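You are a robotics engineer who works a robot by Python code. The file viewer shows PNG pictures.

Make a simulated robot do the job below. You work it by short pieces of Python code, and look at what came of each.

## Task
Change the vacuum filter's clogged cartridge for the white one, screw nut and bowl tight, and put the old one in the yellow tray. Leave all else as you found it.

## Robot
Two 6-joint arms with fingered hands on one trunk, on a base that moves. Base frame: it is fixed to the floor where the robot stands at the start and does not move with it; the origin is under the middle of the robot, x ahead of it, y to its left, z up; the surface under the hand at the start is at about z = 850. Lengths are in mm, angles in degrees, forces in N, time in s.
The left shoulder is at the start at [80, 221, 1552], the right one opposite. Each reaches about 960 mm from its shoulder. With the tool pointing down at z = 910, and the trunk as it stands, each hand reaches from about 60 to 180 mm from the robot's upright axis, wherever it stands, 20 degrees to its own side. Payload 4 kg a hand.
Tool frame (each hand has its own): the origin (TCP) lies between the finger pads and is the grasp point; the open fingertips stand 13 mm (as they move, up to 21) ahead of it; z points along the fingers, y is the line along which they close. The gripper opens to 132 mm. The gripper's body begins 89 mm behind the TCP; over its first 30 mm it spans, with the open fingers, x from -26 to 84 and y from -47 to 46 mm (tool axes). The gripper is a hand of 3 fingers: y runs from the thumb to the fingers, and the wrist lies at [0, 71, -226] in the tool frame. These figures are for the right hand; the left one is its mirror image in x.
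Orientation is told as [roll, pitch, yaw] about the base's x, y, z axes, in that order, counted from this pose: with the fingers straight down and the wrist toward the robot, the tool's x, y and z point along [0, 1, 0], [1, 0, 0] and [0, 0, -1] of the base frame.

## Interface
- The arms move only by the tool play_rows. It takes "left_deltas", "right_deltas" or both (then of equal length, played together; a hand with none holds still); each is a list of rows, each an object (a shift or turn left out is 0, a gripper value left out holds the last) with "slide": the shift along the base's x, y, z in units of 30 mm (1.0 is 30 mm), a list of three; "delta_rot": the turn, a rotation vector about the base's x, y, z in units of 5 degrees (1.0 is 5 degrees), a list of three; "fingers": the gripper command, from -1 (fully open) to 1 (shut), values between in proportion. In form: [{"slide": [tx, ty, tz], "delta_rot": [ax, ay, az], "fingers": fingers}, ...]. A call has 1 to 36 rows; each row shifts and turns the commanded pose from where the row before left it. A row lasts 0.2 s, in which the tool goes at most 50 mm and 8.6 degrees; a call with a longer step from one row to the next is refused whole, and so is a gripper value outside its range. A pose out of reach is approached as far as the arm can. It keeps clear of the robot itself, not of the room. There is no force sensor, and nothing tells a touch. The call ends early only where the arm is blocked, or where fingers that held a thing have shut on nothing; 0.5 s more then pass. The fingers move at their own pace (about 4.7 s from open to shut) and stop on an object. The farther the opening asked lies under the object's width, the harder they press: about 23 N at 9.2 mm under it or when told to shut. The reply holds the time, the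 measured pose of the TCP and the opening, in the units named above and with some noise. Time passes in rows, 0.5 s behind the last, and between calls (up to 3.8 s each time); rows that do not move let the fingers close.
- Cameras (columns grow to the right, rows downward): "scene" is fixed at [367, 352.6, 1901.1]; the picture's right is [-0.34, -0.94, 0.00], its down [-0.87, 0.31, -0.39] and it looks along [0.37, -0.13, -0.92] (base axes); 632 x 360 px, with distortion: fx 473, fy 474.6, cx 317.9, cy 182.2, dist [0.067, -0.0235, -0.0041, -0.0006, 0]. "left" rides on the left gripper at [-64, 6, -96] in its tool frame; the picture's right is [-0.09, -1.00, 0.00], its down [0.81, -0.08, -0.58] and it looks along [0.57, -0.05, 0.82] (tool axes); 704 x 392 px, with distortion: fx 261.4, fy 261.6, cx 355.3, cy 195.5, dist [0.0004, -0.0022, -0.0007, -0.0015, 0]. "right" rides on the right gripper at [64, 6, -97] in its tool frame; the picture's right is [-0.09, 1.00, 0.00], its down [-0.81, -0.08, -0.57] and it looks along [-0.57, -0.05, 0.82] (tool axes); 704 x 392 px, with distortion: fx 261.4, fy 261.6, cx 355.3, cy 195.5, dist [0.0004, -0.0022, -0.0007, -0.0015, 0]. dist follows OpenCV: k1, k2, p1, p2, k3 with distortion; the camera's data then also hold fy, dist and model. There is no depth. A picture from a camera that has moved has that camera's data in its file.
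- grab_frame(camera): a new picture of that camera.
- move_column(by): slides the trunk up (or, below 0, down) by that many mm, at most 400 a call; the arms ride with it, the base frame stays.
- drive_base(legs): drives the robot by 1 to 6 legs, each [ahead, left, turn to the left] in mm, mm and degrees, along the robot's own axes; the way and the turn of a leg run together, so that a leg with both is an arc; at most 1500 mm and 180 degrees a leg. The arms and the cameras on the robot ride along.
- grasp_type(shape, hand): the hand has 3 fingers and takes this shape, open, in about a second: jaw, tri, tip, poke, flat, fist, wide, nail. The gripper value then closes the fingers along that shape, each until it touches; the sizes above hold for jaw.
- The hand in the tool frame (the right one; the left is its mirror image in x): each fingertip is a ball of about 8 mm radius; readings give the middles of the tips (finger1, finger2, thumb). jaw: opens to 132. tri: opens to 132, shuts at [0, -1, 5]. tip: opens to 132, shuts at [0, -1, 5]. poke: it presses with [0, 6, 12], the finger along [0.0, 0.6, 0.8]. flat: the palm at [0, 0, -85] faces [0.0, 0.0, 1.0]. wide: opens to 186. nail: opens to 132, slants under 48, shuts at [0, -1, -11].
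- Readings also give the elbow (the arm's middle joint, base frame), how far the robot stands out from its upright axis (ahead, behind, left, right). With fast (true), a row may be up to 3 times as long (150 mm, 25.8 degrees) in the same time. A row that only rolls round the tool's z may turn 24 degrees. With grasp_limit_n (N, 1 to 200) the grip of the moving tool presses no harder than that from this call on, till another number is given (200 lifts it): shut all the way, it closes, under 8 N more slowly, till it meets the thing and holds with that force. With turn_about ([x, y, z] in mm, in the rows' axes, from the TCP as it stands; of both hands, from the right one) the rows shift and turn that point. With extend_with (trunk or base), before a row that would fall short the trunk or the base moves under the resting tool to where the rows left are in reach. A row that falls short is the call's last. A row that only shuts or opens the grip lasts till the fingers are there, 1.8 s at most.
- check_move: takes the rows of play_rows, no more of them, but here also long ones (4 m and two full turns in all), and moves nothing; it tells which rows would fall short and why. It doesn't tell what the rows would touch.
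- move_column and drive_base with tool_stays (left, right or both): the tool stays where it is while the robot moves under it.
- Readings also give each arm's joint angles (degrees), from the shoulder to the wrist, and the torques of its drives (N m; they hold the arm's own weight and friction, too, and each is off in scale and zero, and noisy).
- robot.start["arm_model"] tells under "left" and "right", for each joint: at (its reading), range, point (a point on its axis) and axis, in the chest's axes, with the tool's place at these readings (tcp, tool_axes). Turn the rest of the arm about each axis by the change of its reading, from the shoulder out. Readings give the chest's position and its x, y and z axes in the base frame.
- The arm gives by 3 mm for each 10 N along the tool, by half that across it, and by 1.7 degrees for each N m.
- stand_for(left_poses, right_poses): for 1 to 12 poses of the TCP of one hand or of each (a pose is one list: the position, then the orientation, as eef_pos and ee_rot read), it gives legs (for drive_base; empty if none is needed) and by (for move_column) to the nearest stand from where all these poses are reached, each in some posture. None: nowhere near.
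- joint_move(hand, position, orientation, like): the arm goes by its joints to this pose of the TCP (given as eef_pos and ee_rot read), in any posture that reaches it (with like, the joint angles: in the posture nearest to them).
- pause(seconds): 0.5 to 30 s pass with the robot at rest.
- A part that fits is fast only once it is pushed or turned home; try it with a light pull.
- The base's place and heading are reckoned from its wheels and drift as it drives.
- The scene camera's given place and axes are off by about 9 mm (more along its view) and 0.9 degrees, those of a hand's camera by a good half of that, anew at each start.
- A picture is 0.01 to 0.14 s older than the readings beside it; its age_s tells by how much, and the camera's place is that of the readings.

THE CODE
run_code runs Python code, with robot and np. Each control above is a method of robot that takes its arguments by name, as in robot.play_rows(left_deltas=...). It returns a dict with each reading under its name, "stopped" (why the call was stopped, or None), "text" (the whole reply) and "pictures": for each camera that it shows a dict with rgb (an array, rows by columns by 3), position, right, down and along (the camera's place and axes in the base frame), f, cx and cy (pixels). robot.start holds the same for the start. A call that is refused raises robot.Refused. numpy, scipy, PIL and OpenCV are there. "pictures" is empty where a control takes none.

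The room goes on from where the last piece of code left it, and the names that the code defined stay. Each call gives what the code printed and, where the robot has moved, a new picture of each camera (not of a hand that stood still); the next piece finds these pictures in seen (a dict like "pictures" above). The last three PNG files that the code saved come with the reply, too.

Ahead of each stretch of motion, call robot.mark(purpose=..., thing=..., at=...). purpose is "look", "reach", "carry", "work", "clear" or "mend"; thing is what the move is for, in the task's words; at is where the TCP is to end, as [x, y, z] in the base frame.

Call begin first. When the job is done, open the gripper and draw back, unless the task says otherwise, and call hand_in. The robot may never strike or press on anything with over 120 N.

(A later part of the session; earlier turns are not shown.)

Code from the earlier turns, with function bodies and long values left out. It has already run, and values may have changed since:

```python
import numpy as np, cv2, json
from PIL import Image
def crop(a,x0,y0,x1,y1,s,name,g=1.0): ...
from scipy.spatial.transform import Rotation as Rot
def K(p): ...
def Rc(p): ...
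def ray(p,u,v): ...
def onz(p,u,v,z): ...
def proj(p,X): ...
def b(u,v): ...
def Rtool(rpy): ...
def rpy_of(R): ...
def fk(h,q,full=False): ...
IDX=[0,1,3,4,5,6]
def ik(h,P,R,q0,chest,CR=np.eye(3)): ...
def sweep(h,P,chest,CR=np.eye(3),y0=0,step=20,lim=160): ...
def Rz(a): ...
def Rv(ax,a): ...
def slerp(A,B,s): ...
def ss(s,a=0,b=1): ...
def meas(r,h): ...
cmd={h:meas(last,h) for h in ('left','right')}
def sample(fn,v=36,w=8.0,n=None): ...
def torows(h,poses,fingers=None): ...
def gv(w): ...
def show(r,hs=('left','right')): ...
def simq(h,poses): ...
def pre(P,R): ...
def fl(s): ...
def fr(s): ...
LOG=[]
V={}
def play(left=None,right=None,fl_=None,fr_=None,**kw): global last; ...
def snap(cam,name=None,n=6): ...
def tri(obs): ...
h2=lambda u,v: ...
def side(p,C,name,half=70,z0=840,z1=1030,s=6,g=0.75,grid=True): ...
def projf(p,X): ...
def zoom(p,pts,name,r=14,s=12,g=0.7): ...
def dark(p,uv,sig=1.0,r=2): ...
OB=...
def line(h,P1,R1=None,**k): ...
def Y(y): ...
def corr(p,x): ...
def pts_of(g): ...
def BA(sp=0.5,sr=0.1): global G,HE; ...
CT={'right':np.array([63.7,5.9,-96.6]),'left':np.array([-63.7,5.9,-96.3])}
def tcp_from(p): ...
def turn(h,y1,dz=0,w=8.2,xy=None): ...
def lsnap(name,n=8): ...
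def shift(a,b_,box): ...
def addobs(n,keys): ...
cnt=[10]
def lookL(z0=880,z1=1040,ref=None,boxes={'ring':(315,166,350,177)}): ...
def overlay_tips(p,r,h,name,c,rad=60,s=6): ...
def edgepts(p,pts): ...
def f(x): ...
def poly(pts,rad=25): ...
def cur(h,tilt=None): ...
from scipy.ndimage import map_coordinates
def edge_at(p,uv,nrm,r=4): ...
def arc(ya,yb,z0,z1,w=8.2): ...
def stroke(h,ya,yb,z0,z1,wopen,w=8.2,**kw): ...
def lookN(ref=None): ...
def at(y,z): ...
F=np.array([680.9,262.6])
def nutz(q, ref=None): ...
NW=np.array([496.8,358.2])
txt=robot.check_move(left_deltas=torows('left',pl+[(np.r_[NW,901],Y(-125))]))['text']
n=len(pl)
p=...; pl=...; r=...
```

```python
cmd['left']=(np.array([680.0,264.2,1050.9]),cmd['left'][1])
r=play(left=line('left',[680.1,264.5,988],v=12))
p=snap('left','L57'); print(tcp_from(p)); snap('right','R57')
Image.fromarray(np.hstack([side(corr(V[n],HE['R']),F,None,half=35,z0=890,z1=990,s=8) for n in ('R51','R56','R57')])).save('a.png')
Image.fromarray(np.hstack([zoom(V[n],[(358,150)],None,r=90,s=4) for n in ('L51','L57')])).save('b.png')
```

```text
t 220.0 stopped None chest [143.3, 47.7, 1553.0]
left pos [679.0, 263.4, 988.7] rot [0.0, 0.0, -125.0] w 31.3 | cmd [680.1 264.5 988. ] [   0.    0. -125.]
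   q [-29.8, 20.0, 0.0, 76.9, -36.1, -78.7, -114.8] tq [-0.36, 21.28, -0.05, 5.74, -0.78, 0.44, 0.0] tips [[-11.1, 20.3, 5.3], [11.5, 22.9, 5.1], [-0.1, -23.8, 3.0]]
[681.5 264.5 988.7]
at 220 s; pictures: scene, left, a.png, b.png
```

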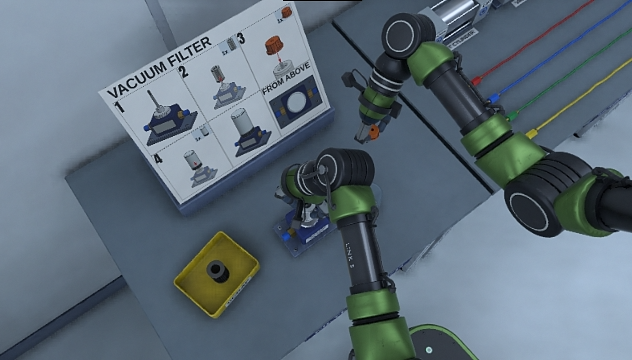

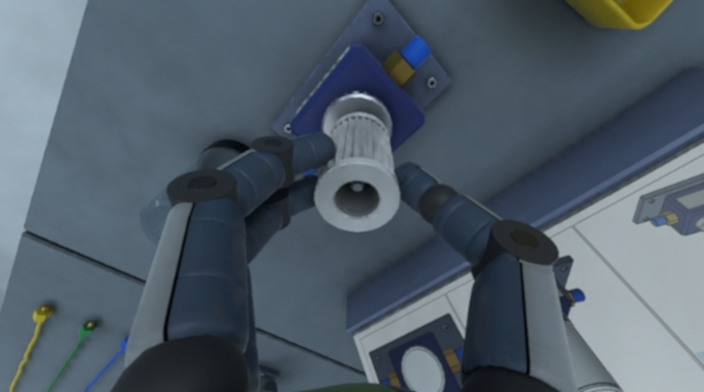

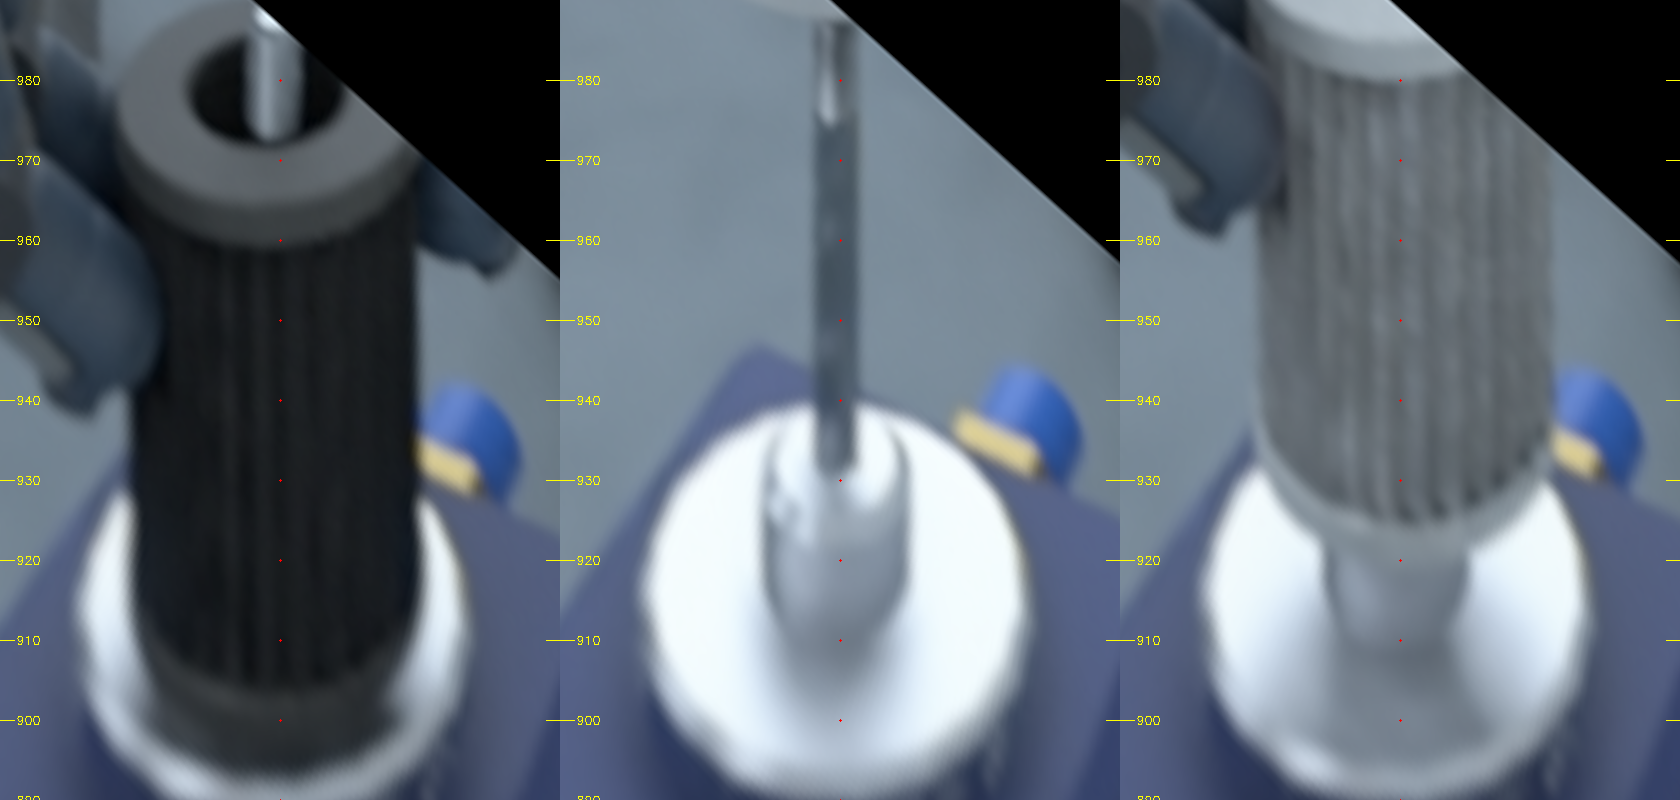

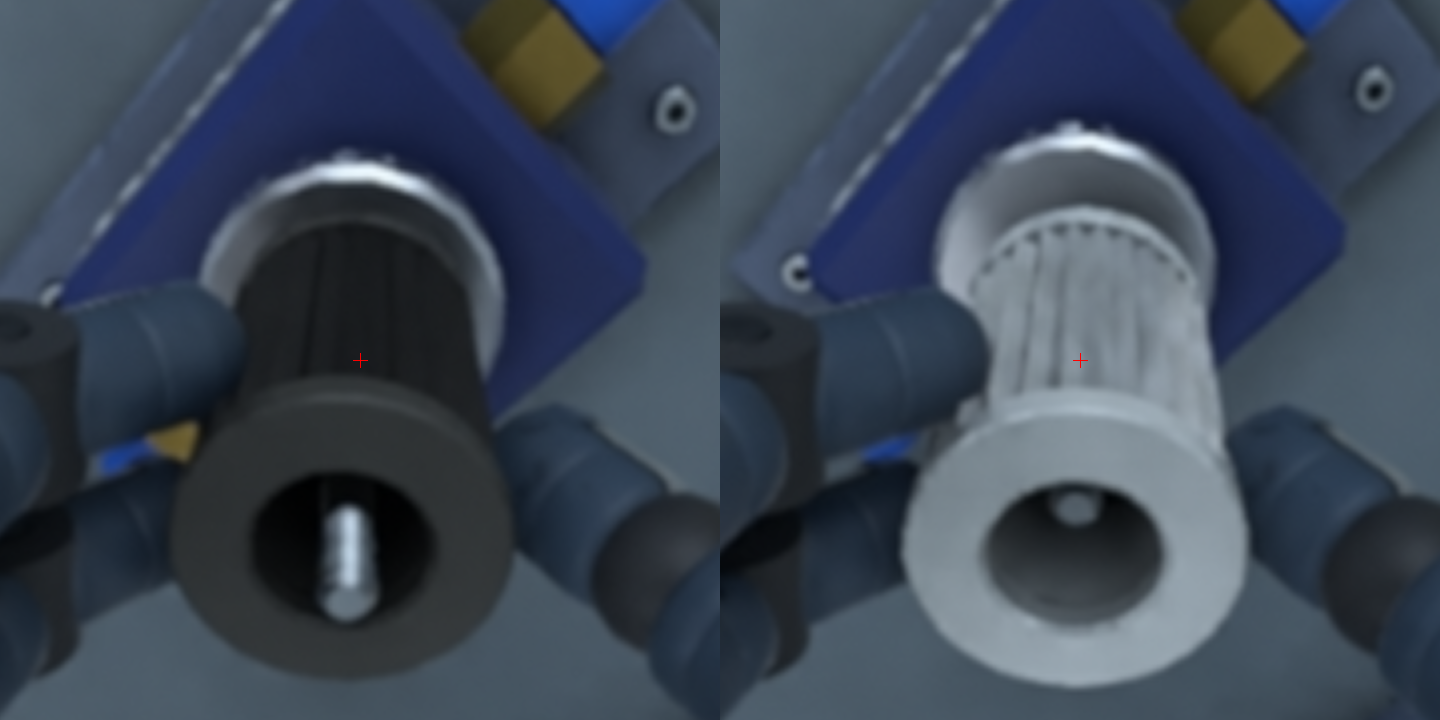

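```python
pl=sample(poly([cur('left'),[680.0,263.5,986.5,-125],[680.0,263.5,965.5,-125]],[1]),v=4.5)
r=play(left=pl)
p=snap('left','L58'); print(tcp_from(p)); snap('right','R58')
Image.fromarray(np.hstack([side(corr(V[n],HE['R']),F,None,half=35,z0=890,z1=990,s=8) for n in ('R51','R58')])).save('a.png')
Image.fromarray(np.hstack([zoom(V[n],[(358,150)],None,r=90,s=4) for n in ('L51','L58')])).save('b.png')
```

```text
t 221.6 stopped None chest [141.2, 48.6, 1552.5]
left pos [679.3, 264.1, 970.0] rot [0.3, 0.2, -124.9] w 31.7 | cmd [680.  263.5 965.5] [   0.    0. -125.]
   q [-29.8, 20.0, 0.0, 73.6, -36.5, -76.1, -112.7] tq [-2.69, 17.45, -0.23, 3.24, 0.16, 0.22, 0.17] tips [[-11.6, 19.5, 3.7], [11.5, 22.9, 5.1], [-0.1, -23.8, 3.0]]
[680.2 264.7 970.5]
at 222 s; pictures: scene, left, a.png, b.png
```

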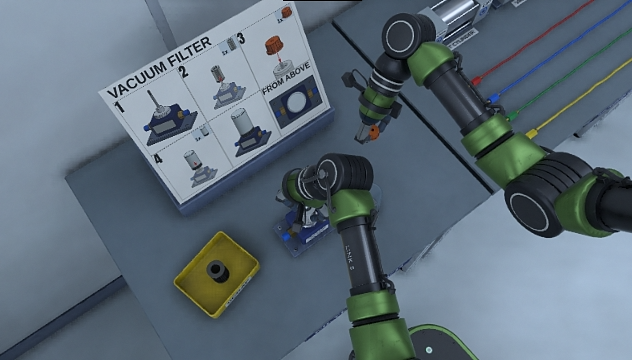

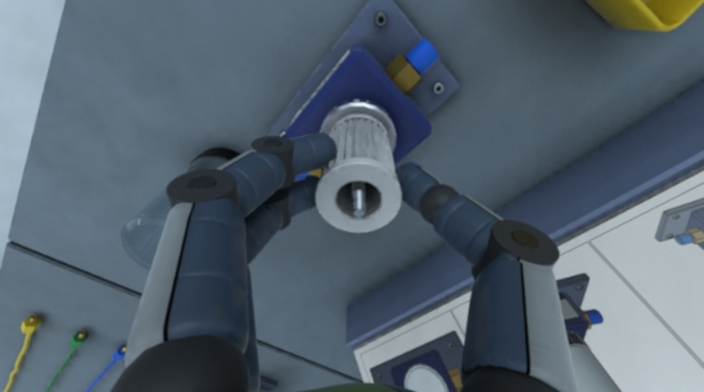

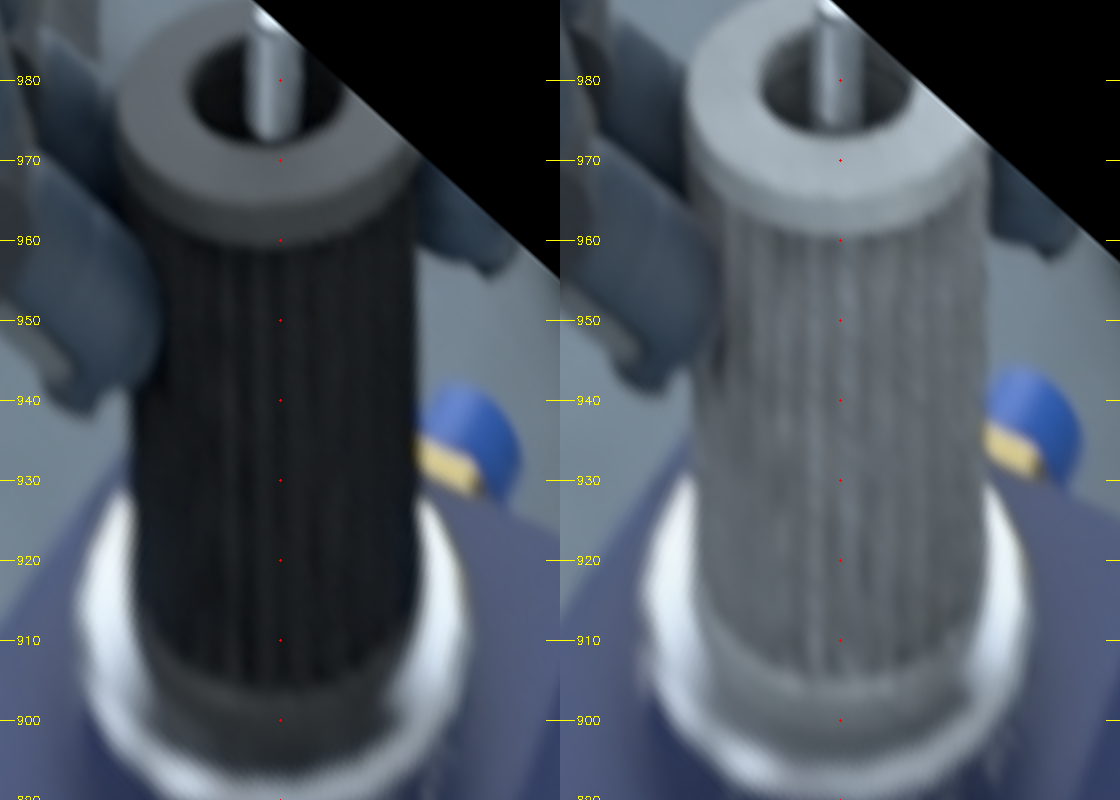

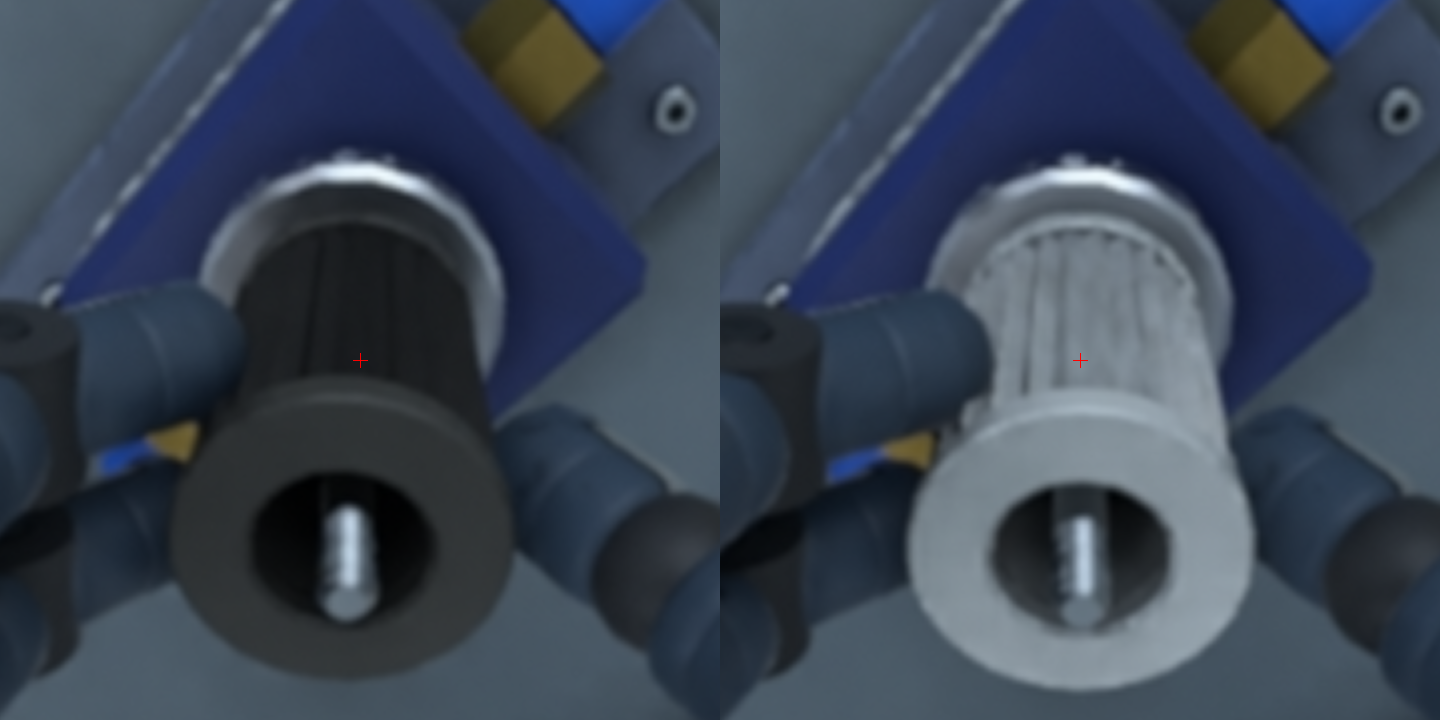

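```python
Image.fromarray(np.hstack([zoom(V[n],[(351,178)],None,r=45,s=6) for n in ('R15','R43','R58')])).save('a.png')
# camera in tool frame
def toolcam(p):
    q=corr(p,HE['R']); P,R=p['tool']; Rm=np.array([[-0.0915,0.9958,0],[-0.8145,-0.0748,-0.5753],[-0.573,-0.0526,0.8179]])
    o=dict(p); o['position']=CT['right']; o['right'],o['down'],o['along']=Rm; return corr(o,HE['R'])
def contour(p,c,angs,r0,r1,ch):
    a=p['rgb']; g={'o':a[...,0]-a[...,2],'r':a[...,0],'b':a[...,2]}[ch]; g=cv2.GaussianBlur(g.astype(np.float32),(0,0),.6); out=[]
    t=np.arange(r0,r1,.05)
    for an in np.radians(angs):
        v=map_coordinates(g,[c[1]+t*np.sin(an),c[0]+t*np.cos(an)],order=3); i=np.abs(np.gradient(v)).argmax(); out.append([c[0]+t[i]*np.cos(an),c[1]+t[i]*np.sin(an)])
    return np.array(out)
for n in ('R15','R32','R34','R38','R41','R43','R44','R50','R58'):
    p=V[n]; c=np.array(dark(p,(350,189),3,7))
    far=contour(p,c,np.arange(30,151,10),18,31,'o'); near=contour(p,c,np.arange(-125,-79,5),39,52,'o')
    print(n,c,'far',np.linalg.norm(far-c,axis=1)[[0,3,6,9,12]],'near',np.linalg.norm(near-c,axis=1))
```

```text
R15 [350.1 189.2] far [27.6 24.5 23.3 24.5 27.2] near [44.8 45.7 46.3 46.7 47.1 47.3 47.4 47.5 47.3 47.4]
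R32 [351.7 187.3] far [27.6 25.5 23.3 24.1 26.9] near [44.5 45.5 46.1 46.7 47.1 47.5 47.7 47.9 47.7 47.6]
R34 [350.4 187.9] far [27.7 25.1 23.1 24.2 26.9] near [44.7 45.5 46.4 46.9 47.4 47.7 47.8 48.  47.9 47.7]
R38 [351.1 187.3] far [27.6 25.4 23.1 24.4 26.9] near [44.6 45.4 46.1 46.7 47.1 47.5 47.6 47.7 47.7 47.5]
R41 [351.2 187.9] far [27.7 25.1 23.4 24.3 27. ] near [44.9 45.8 46.4 47.  47.5 47.8 48.1 47.9 47.9 47.7]
R43 [349.6 189. ] far [27.6 24.6 22.7 23.8 26.8] near [44.7 45.6 46.3 46.9 47.4 47.5 47.7 47.8 47.7 47.5]
R44 [352.4 191.5] far [26.9 24.6 23.4 24.7 27.6] near [46.2 46.9 47.4 47.7 47.9 48.1 48.1 48.  47.9 47.5]
R50 [352.4 191.8] far [26.4 23.6 23.  24.5 27.7] near [45.6 46.3 46.8 47.3 47.5 47.7 47.7 47.6 47.4 47. ]
R58 [350.2 191.4] far [27.1 24.  23.1 24.2 27. ] near [44.7 45.5 46.2 46.6 46.8 47.2 47.4 47.4 47.4 47.1]
at 222 s; pictures: a.png
```

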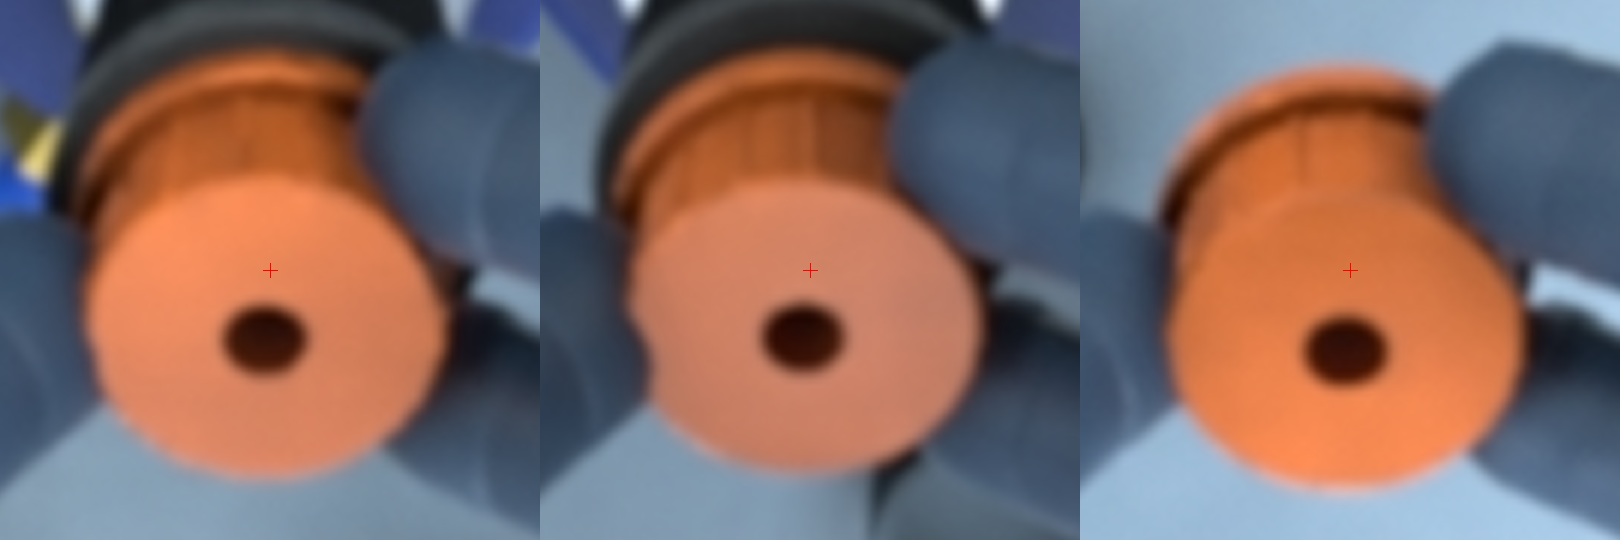

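```python
cmd['left']=(np.array([680.,263.8,967]),cmd['left'][1])
robot.mark(purpose='clear',thing='white cartridge',at=[650,402,980])
r=play(left=[cmd['left']],fl_={0:gv(62)})
LWP=[650,402,980]
pl=sample(poly([cur('left',0),[680,264,1022,-127,0],[665,335,1022,-136,16],[*LWP,-144,33]],[16,35]),v=24)
F=np.array([681.0,262.7]); OFFX=0.5
cmd['right']=(np.array([778.4,83.6,1032]),cmd['right'][1])
Ph=at(-18,1011)
pr=sample(poly([cur('right'),[*at(-18,1024)[:2],1024,-30],[*Ph,-18]],[10]),v=26,w=7)
pr=[cmd['right']]*7+pr; n=max(len(pl),len(pr)); pl+= [pl[-1]]*(n-len(pl)); pr+=[pr[-1]]*(n-len(pr))
txt=robot.check_move(left_deltas=torows('left',pl),right_deltas=torows('right',pr))['text']; print(n,txt)
if txt.startswith('every'):
    robot.mark(purpose='carry',thing='nut',at=at(-18,998).tolist())
    r=play(left=pl,right=pr,fl_={0:-1})
    p=snap('left','L60'); pp=snap('right','R60'); print(tcp_from(pp))
    Image.fromarray(np.hstack([side(corr(p,HE['L']),F,None,half=35,z0=955,z1=1025,s=12),zoom(pp,[(351,170)],None,r=70,s=6)])).save('a.png')
```

```text
t 223.0 stopped None chest [142.7, 49.0, 1552.3]
left pos [678.8, 263.3, 965.6] rot [-0.1, 0.0, -125.0] w 61.3 | cmd [680.  263.8 967. ] [   0.    0. -125.]
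   q [-29.9, 20.0, 0.0, 73.0, -36.6, -75.7, -112.4] tq [-0.3, 21.75, -0.15, 5.08, -0.64, 0.11, 0.08] tips [[-12.0, 38.0, 5.0], [11.8, 39.1, 5.4], [-0.1, -39.9, 3.6]]
19 every row is in reach
left fingertips at the last pose, as now bent (base frame): [[615.0, 385.0, 968.0], [626.0, 368.0, 981.0], [684.0, 423.0, 976.0]]
right fingertips at the last pose, as now bent (base frame): [[699.0, 269.0, 1006.0], [692.0, 246.0, 1007.0], [662.0, 268.0, 1007.0]]
t 228.0 stopped None chest [141.6, 50.1, 1551.8]
left pos [649.4, 401.6, 978.1] rot [33.3, -0.1, -144.1] w 130.9 | cmd [650. 402. 980.] [  33.    0. -144.]
   q [3.5, 6.3, 0.0, 87.6, 22.6, -48.1, -164.4] tq [-1.31, 16.74, 0.33, 5.78, 0.41, 0.46, 0.15] tips [[-12.2, 74.3, 5.8], [12.0, 73.4, 5.0], [-0.3, -74.5, 3.9]]
right pos [679.1, 263.1, 1010.8] rot [0.0, -0.1, -18.2] w 20.0 | cmd [ 679.2  262.7 1011. ] [  0.   0. -18.]
   q [-18.1, 33.4, 0.0, 59.2, 35.7, -112.0, 65.4] tq [2.74, 24.62, -0.5, 4.98, 0.49, -0.58, -0.04] tips [[11.9, 17.3, 4.9], [-11.6, 16.7, 5.4], [0.2, -17.4, 2.9]]
[ 679.   263.4 1011.1]
at 228 s; pictures: scene, right, left, a.png
```

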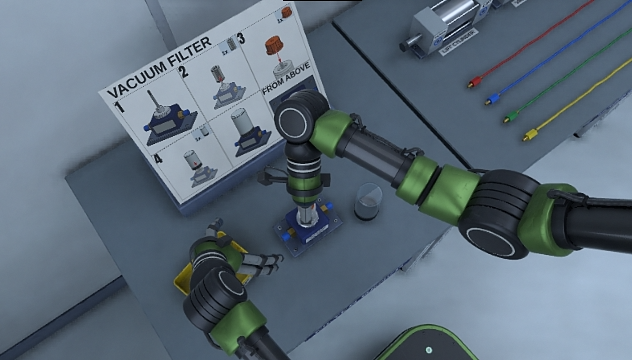

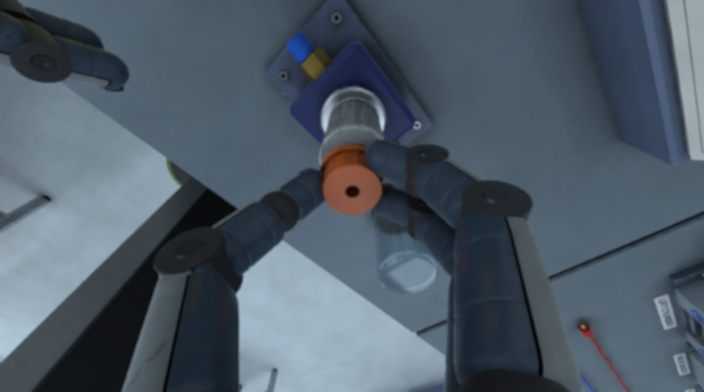

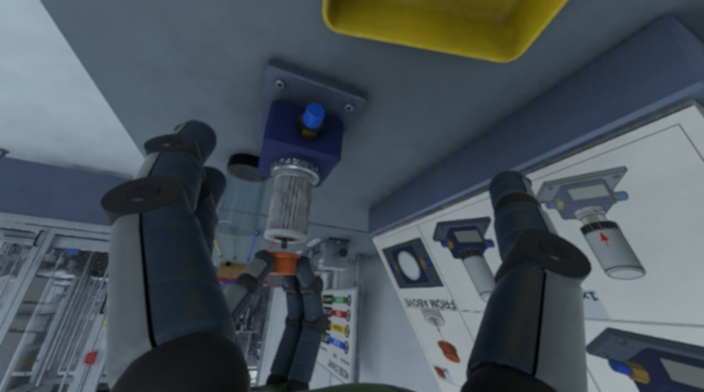

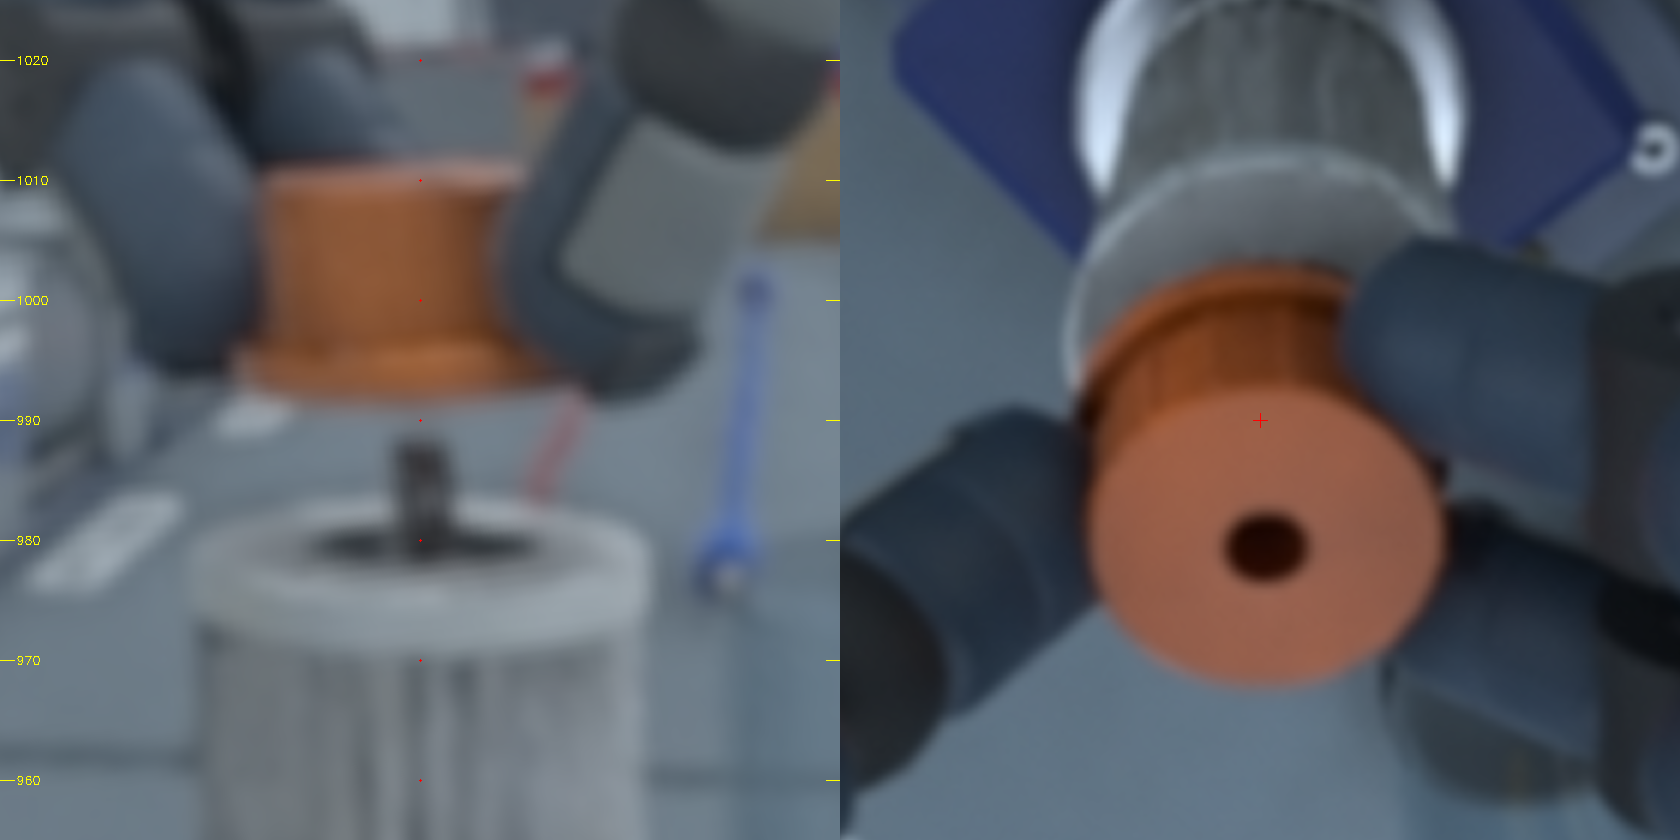

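```python
L2REF=corr(V['L60'],HE['L']); BOX=(262,62,366,150)
def lview(name,n=8):
    p=snap('left',name,n); b0=shift(L2REF,p,BOX); q=dict(L2REF); q['rgb']=p['rgb']; q['cx']+=b0[0]; q['cy']+=b0[1]; return q
def nutz2(q):
    im=side(q,[681,262.7],None,half=20,z0=965,z1=1018,s=10,g=1,grid=False).astype(float)
    o=(im[...,0]-im[...,2])[:,160:215].mean(1); o=np.clip((o-10)/35,0,1); z=1018-np.arange(len(o))/10
    c=(o*z).sum()/o.sum(); return round(float(c),2),round(float(o.sum()/10),2)
cnt[0]=60
def lookN2():
    cnt[0]+=1; n=cnt[0]; q=lview('L%d'%n); p=snap('right','R%d'%n); zz=nutz2(q)
    Image.fromarray(np.hstack([side(q,[681,262.7],None,half=35,z0=955,z1=1015,s=10),zoom(p,[(351,175)],None,r=60,s=5)])).save('a.png')
    print(n,'tcp',tcp_from(p),'hole',np.array(dark(p,(350,189),3,7)),'nut z',zz); return zz[0]
print(nutz2(L2REF))
r=play(right=line('right',at(-18,997.5),v=3))
lookN2()
```

```text
(1001.2, 19.44)
t 230.0 stopped None chest [142.3, 47.7, 1551.7]
right pos [679.7, 264.1, 1000.2] rot [0.1, -0.5, -18.2] w 20.6 | cmd [679.2 262.7 997.5] [  0.   0. -18.]
   q [-18.2, 33.8, 0.0, 56.9, 35.0, -110.3, 64.2] tq [0.04, 21.74, -0.36, 3.73, 0.67, -0.17, -0.2] tips [[11.9, 16.5, 5.0], [-11.9, 17.4, 3.8], [0.4, -18.6, 2.7]]
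61 tcp [ 680.   263.8 1000.4] hole [350.1 191.9] nut z (990.66, 22.02)
at 230 s; pictures: scene, right, a.png
```

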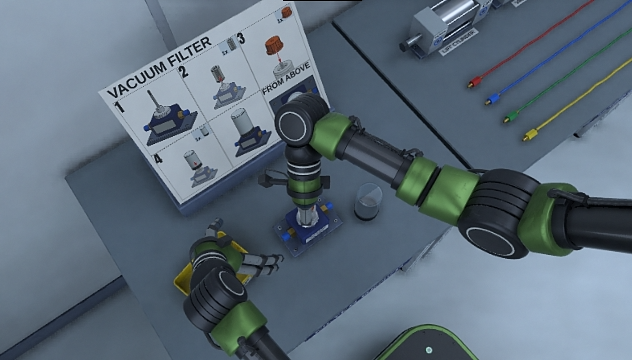

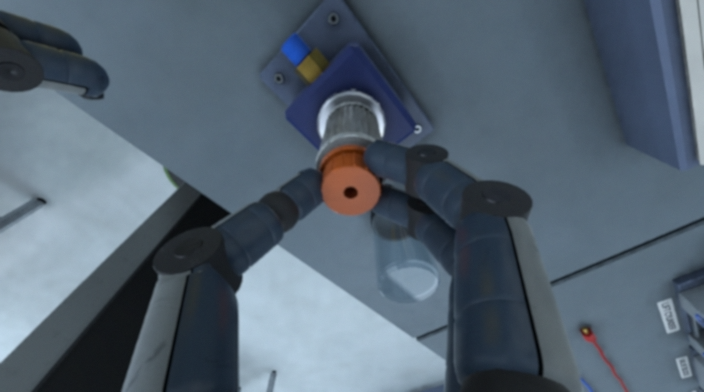

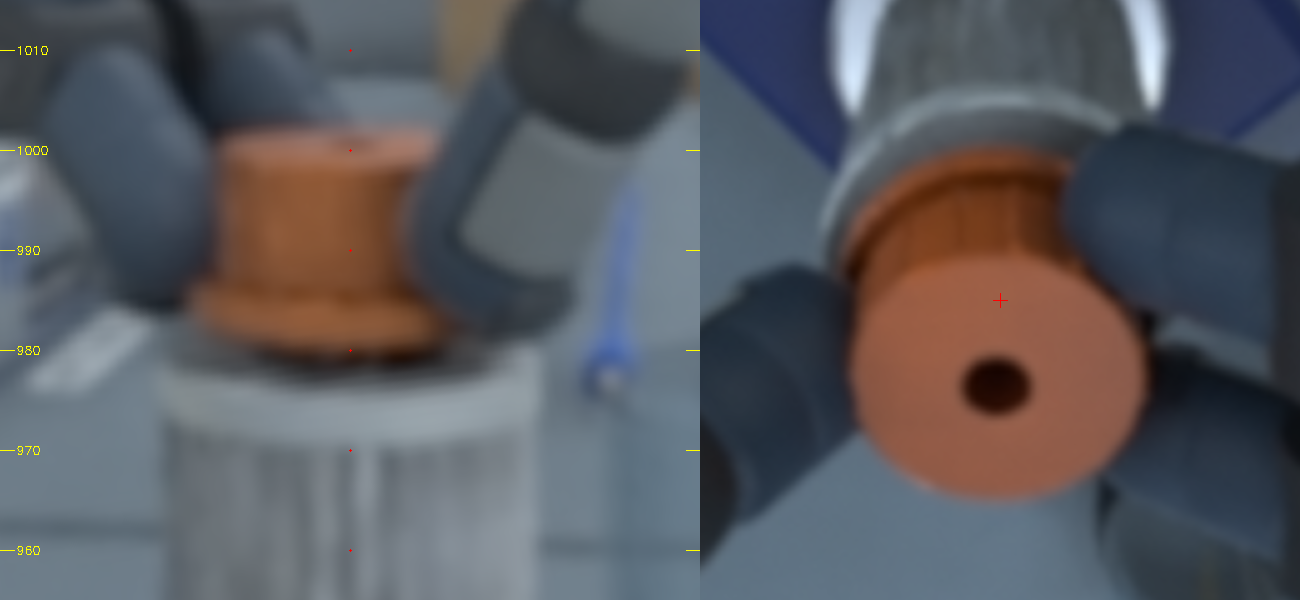

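```python
robot.mark(purpose='work',thing='nut',at=at(-121,997).tolist())
r=play(right=arc(-18,-121,997.5,997.0))
zprev=lookN2(); ns=1
```

```text
t 233.5 stopped None chest [141.6, 48.0, 1551.4]
right pos [682.3, 263.3, 999.6] rot [0.2, -0.4, -120.8] w 20.6 | cmd [681.4 264.4 997. ] [   0.    0. -121.]
   q [-22.3, 16.2, 0.0, 84.0, 11.2, -62.0, 162.4] tq [-0.33, 19.2, -0.68, 3.87, 0.52, 0.59, 0.12] tips [[11.9, 16.5, 5.0], [-11.9, 17.4, 3.8], [0.4, -18.6, 2.7]]
62 tcp [ 681.6  262.8 1000. ] hole [350.4 191.9] nut z (990.33, 22.34)
at 233 s; pictures: scene, right, a.png
```

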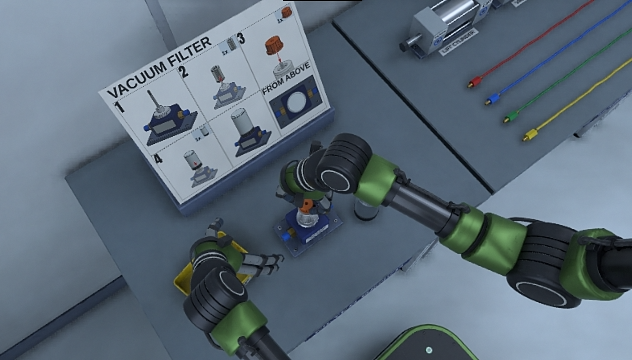

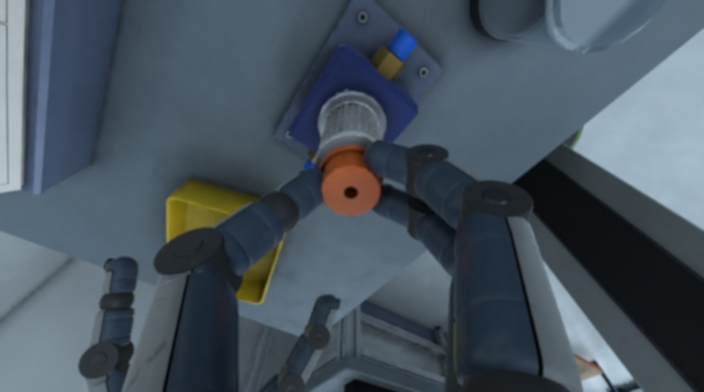

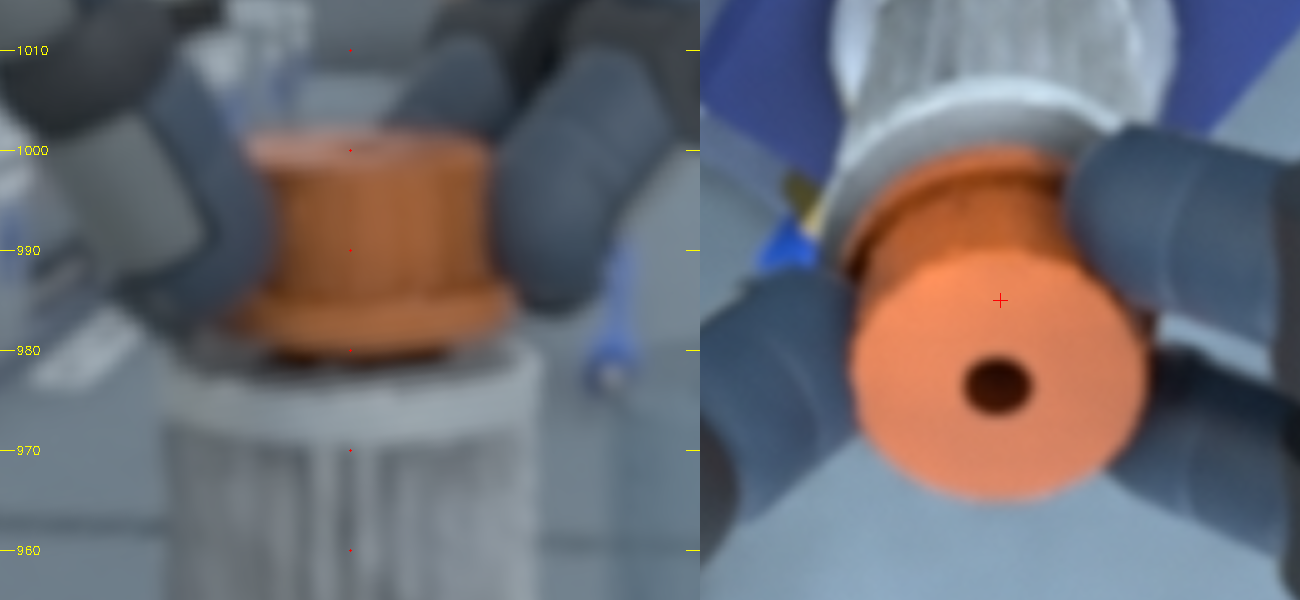

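```python
OFFX=0.1; F=np.array([681.0,262.6])
for i in range(3):
    z=1000.6+(zprev-990.3)
    r=stroke('right',-13,-122,z,z-1.2,34); ns+=1
    zz=lookN2(); d=zprev-zz; zprev=zz; print('stroke',ns,'down',round(d,2))
    if d<0.1 or d>0.7 or r['stopped']: break
```

```text
t 241.1 stopped None chest [142.2, 48.8, 1551.5]
right pos [683.3, 263.7, 1000.3] rot [0.3, -0.4, -121.7] w 20.0 | cmd [681.8 264.1 999.4] [   0.    0. -122.]
   q [-22.6, 16.0, 0.0, 84.5, 10.0, -61.9, 163.8] tq [0.68, 19.55, -0.26, 6.24, 0.54, 0.14, 0.02] tips [[11.4, 16.8, 5.3], [-11.7, 17.2, 5.0], [0.0, -17.2, 3.4]]
63 tcp [682.3 264.7 999.4] hole [351.4 190.6] nut z (990.08, 22.37)
stroke 2 down 0.25
t 248.8 stopped None chest [141.9, 48.4, 1552.4]
right pos [682.8, 263.5, 1000.8] rot [0.0, -0.4, -122.0] w 19.1 | cmd [681.8 264.1 999.2] [   0.    0. -122.]
   q [-22.5, 16.1, 0.0, 84.3, 10.2, -62.1, 164.0] tq [3.17, 20.1, -0.38, 5.54, 0.16, 0.55, -0.14] tips [[11.4, 16.8, 5.3], [-11.9, 16.1, 5.7], [0.3, -18.3, 3.3]]
64 tcp [ 681.5  265.6 1000.1] hole [350.6 189.1] nut z (989.54, 22.3)
stroke 3 down 0.54
t 256.3 stopped None chest [142.5, 49.7, 1551.9]
right pos [682.1, 264.0, 998.8] rot [0.0, -0.2, -122.2] w 19.1 | cmd [681.8 264.1 998.6] [   0.    0. -122.]
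   q [-22.5, 15.9, 0.0, 84.5, 10.3, -61.8, 164.0] tq [1.0, 18.42, -0.68, 4.49, 0.35, -0.46, 0.07] tips [[11.4, 16.8, 5.3], [-12.5, 16.4, 5.4], [-0.2, -16.8, 2.7]]
65 tcp [681.9 265.5 999.6] hole [350.9 189.6] nut z (989.38, 22.21)
stroke 4 down 0.16
at 256 s; pictures: scene, a.png
```

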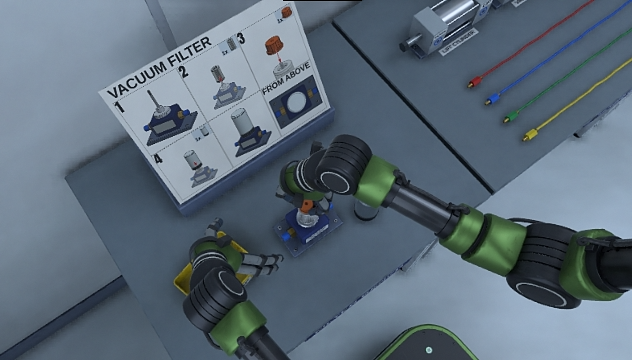

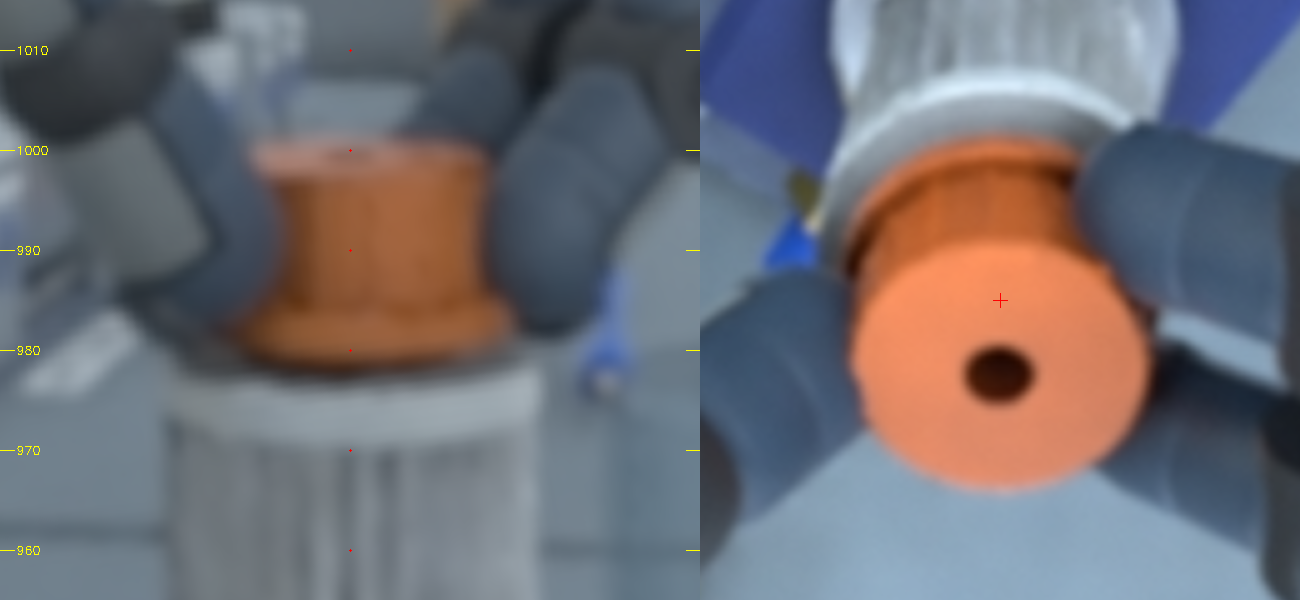

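```python
def jac(h,q):
    P,R=fk(h,q); J=[]
    for i in IDX:
        d=np.array(q,float); d[i]+=0.01; p,r=fk(h,d); J.append(np.r_[(p-P)/1000,Rot.from_matrix(r@R.T).as_rotvec()]/np.radians(.01))
    return np.array(J).T
T0=np.array([1.7,19.9,5.2,0.24,0.23,-0.08])
def wrench(r):
    t=np.array(r['right_joint torques'])[IDX]-T0; J=jac('right',r['right_joint angles']); sg=np.array([.4,.6,.35,.08,.08,.05])
    A=np.vstack([J.T/sg[:,None],np.diag([1/8,1/8,1/8,1/.15,1/.15,1/3.])]); w=np.linalg.lstsq(A,np.r_[t/sg,np.zeros(6)],rcond=None)[0]
    C=np.array(r['chest axes']).T; return np.round(np.r_[C@w[:3],C@w[3:]],2)
for x in LOG[-4:]: print(wrench(x).tolist())
for i in range(7):
    z=1000.6+(zprev-990.3)
    r=stroke('right',-12,-122,z,z-1.2,34); ns+=1
    zz=lookN2(); d=zprev-zz; zprev=zz; w=wrench(r); print('stroke',ns,'down',round(d,2),'wrench',w.tolist())
    if d<0.02 or d>0.8 or r['stopped'] or abs(w[5])>0.25 or np.abs(w[:3]).max()>14: break
```

```text
[0.18, 4.13, -4.55, -0.16, -0.13, -0.18]
[-2.04, 0.01, 2.21, 0.01, -0.1, 0.01]
[1.86, -0.24, -0.11, 0.17, 0.11, 0.02]
[-2.71, -1.38, -0.11, -0.07, -0.03, -0.06]
t 264.1 stopped None chest [141.8, 49.4, 1551.1]
right pos [682.7, 263.4, 999.4] rot [-0.1, -0.4, -122.1] w 20.6 | cmd [681.8 264.1 998.5] [   0.    0. -122.]
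   q [-22.3, 16.1, 0.0, 84.3, 10.4, -62.0, 164.0] tq [-0.58, 19.08, -0.6, 5.33, 0.73, 0.34, 0.2] tips [[11.9, 16.3, 4.9], [-12.5, 17.0, 5.4], [-0.1, -18.0, 2.8]]
66 tcp [683.6 263.5 999.2] hole [350.1 191.8] nut z (989.35, 22.12)
stroke 5 down 0.03 wrench [-2.04, 2.6, -0.71, -0.09, -0.17, -0.15]
t 271.8 stopped None chest [142.0, 49.7, 1551.1]
right pos [682.8, 263.8, 998.2] rot [0.0, -0.5, -121.9] w 19.5 | cmd [681.8 264.1 998.5] [   0.    0. -122.]
   q [-22.5, 16.2, 0.0, 84.0, 10.4, -61.8, 163.8] tq [0.36, 21.04, -0.56, 5.34, 0.56, 0.2, 0.21] tips [[12.3, 17.2, 4.9], [-12.5, 17.0, 5.4], [0.0, -16.1, 2.8]]
67 tcp [681.7 265.1 998.4] hole [352.1 190.4] nut z (989.14, 22.13)
stroke 6 down 0.21 wrench [-1.59, 1.37, 1.15, -0.13, -0.03, -0.2]
t 279.6 stopped None chest [141.8, 49.5, 1551.1]
right pos [683.2, 263.4, 997.4] rot [0.2, -0.6, -122.2] w 20.2 | cmd [681.8 264.1 998.2] [   0.    0. -122.]
   q [-22.5, 16.1, 0.0, 84.1, 10.0, -61.8, 164.2] tq [-0.89, 20.37, -0.61, 4.81, 0.62, 0.2, 0.19] tips [[12.3, 17.2, 4.9], [-12.5, 17.0, 5.4], [0.3, -18.0, 2.9]]
68 tcp [681.8 262.9 997.9] hole [350.6 191.1] nut z (988.83, 22.16)
stroke 7 down 0.31 wrench [-2.07, 2.65, -0.54, -0.24, -0.14, -0.17]
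t 287.3 stopped None chest [141.8, 49.1, 1551.9]
right pos [682.6, 263.0, 997.7] rot [0.1, -0.4, -122.2] w 19.1 | cmd [681.8 264.1 997.9] [   0.    0. -122.]
   q [-22.5, 16.1, 0.0, 83.9, 10.1, -61.5, 164.0] tq [-2.64, 19.91, -0.3, 4.76, 1.13, 0.32, 0.34] tips [[12.3, 17.2, 4.9], [-12.5, 17.0, 5.4], [-0.4, -17.3, 2.9]]
69 tcp [682. 265. 997.] hole [351.6 192.2] nut z (988.71, 21.93)
stroke 8 down 0.12 wrench [-3.41, 5.06, -1.45, -0.27, -0.22, -0.15]
t 295.0 stopped None chest [141.8, 49.6, 1551.9]
right pos [682.4, 262.6, 997.3] rot [-0.1, -0.3, -122.0] w 21.1 | cmd [681.8 264.1 997.8] [   0.    0. -122.]
   q [-22.3, 16.0, 0.0, 84.0, 10.6, -61.5, 163.7] tq [-0.19, 19.81, -0.42, 5.13, 0.73, 0.16, 0.21] tips [[12.3, 17.2, 4.9], [-12.5, 17.0, 5.4], [-0.4, -17.3, 2.9]]
70 tcp [682.1 265.  998. ] hole [350.8 192.3] nut z (988.32, 21.94)
stroke 9 down 0.39 wrench [-2.19, 1.9, -0.01, -0.09, -0.08, -0.13]
t 303.0 stopped None chest [141.8, 48.6, 1550.9]
right pos [684.3, 263.6, 996.5] rot [0.2, -0.3, -122.3] w 19.2 | cmd [681.8 264.1 997.4] [   0.    0. -122.]
   q [-22.6, 16.1, 0.0, 83.9, 9.9, -61.4, 164.2] tq [-1.71, 18.38, -0.49, 5.31, 0.86, -0.09, 0.28] tips [[12.3, 17.2, 4.9], [-13.2, 17.5, 5.1], [0.0, -16.2, 3.3]]
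71 tcp [683.2 264.5 996.3] hole [352.9 192.3] nut z (988.19, 21.9)
stroke 10 down 0.13 wrench [-4.42, 1.99, 0.2, -0.18, -0.26, -0.15]
t 310.7 stopped None chest [141.1, 48.7, 1552.2]
right pos [682.1, 264.2, 995.3] rot [0.3, -0.3, -121.9] w 21.0 | cmd [681.8 264.1 997.3] [   0.    0. -122.]
   q [-22.6, 16.0, 0.0, 83.9, 10.0, -61.3, 163.9] tq [0.11, 18.79, -0.63, 5.01, 0.54, 0.35, 0.17] tips [[12.3, 17.2, 4.9], [-11.9, 16.8, 4.8], [-0.1, -16.9, 3.4]]
72 tcp [681.4 264.1 995.5] hole [351.2 190.5] nut z (987.71, 21.81)
stroke 11 down 0.48 wrench [-1.22, 2.09, -1.53, -0.06, -0.15, -0.2]
at 311 s; pictures: scene, a.png
```

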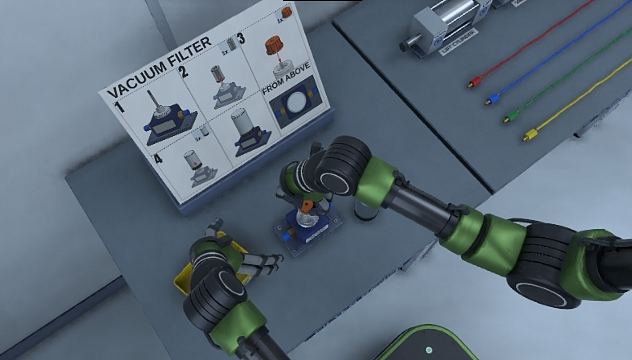

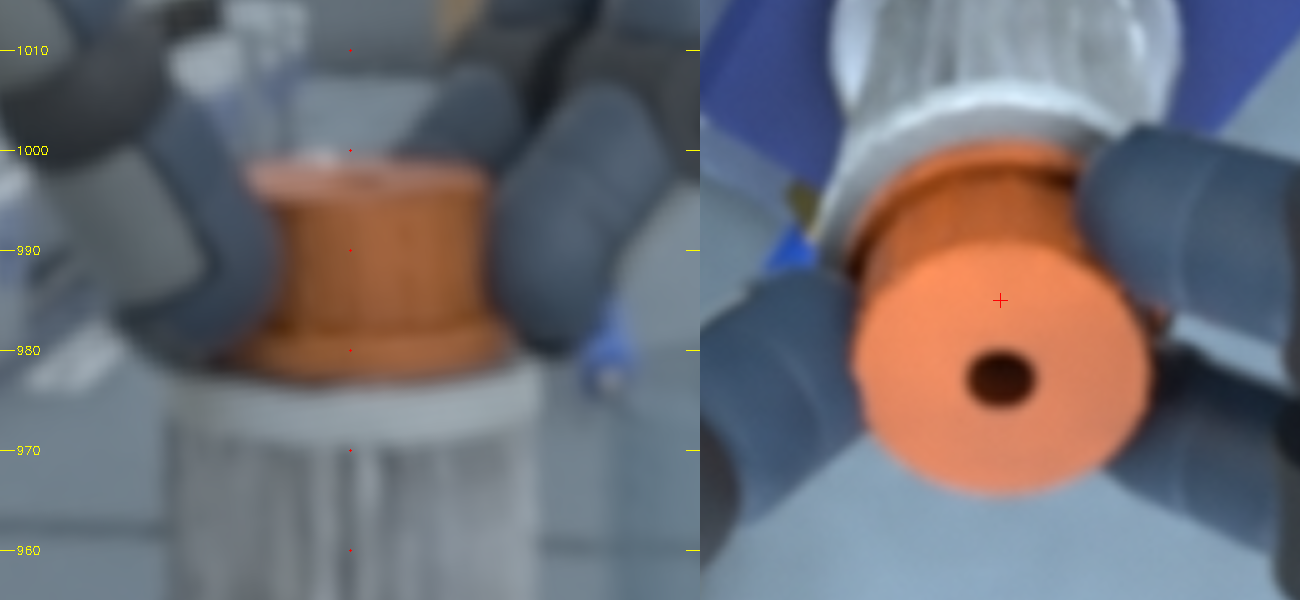

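```python
for i in range(3):
    z=1001.1+(zprev-990.3)
    r=stroke('right',-11,-122,z,z-1.0,34,grasp_limit_n=200); ns+=1
    zz=lookN2(); d=zprev-zz; zprev=zz; w=wrench(r); print('stroke',ns,'down',round(d,2),'wrench',w.tolist())
    if d>0.8 or r['stopped'] or abs(w[5])>0.3 or np.abs(w[:3]).max()>14: break
```

```text
t 318.5 stopped None chest [141.3, 48.9, 1552.2]
right pos [683.7, 265.1, 996.8] rot [-0.1, -0.5, -122.1] w 19.3 | cmd [681.8 264.1 997.5] [   0.    0. -122.]
   q [-22.5, 16.2, 0.0, 83.7, 10.3, -61.4, 164.0] tq [0.4, 18.12, -0.54, 4.93, 0.62, -0.01, 0.17] tips [[12.3, 17.2, 4.9], [-11.9, 16.8, 4.8], [-0.1, -16.9, 3.4]]
73 tcp [682.2 265.  996.9] hole [352.6 191. ] nut z (987.48, 21.52)
stroke 12 down 0.23 wrench [-2.33, 0.71, -0.89, -0.0, -0.09, -0.11]
t 326.6 stopped None chest [143.0, 48.4, 1551.7]
right pos [683.8, 265.1, 996.4] rot [0.2, -0.5, -122.2] w 21.1 | cmd [681.8 264.1 997.3] [   0.    0. -122.]
   q [-22.6, 16.2, 0.0, 83.5, 9.9, -61.3, 164.2] tq [-2.3, 19.42, -0.52, 4.34, 1.06, 0.32, 0.44] tips [[12.2, 17.8, 5.7], [-12.0, 17.8, 5.2], [-0.1, -16.9, 3.4]]
74 tcp [682.5 264.9 997. ] hole [352.7 191.2] nut z (987.48, 21.26)
stroke 13 down 0.0 wrench [-3.11, 5.03, -2.55, -0.25, -0.21, -0.29]
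t 334.2 stopped None chest [146.5, 46.6, 1553.2]
right pos [691.0, 259.8, 995.9] rot [0.2, -0.4, -121.9] w 20.4 | cmd [681.8 264.1 997.3] [   0.    0. -122.]
   q [-22.1, 16.2, 0.0, 83.7, 10.3, -61.4, 163.2] tq [-13.35, 13.01, -0.09, 3.54, 3.27, -1.6, 1.71] tips [[12.0, 9.1, 2.0], [-12.3, 20.3, 5.6], [0.1, -15.2, 1.5]]
75 tcp [689.4 260.7 995.8] hole [356.9 182. ] nut z (988.65, 21.7)
stroke 14 down -1.17 wrench [-19.99, 9.51, -2.19, -0.83, -0.94, -0.7]
at 334 s; pictures: scene, right, a.png
```

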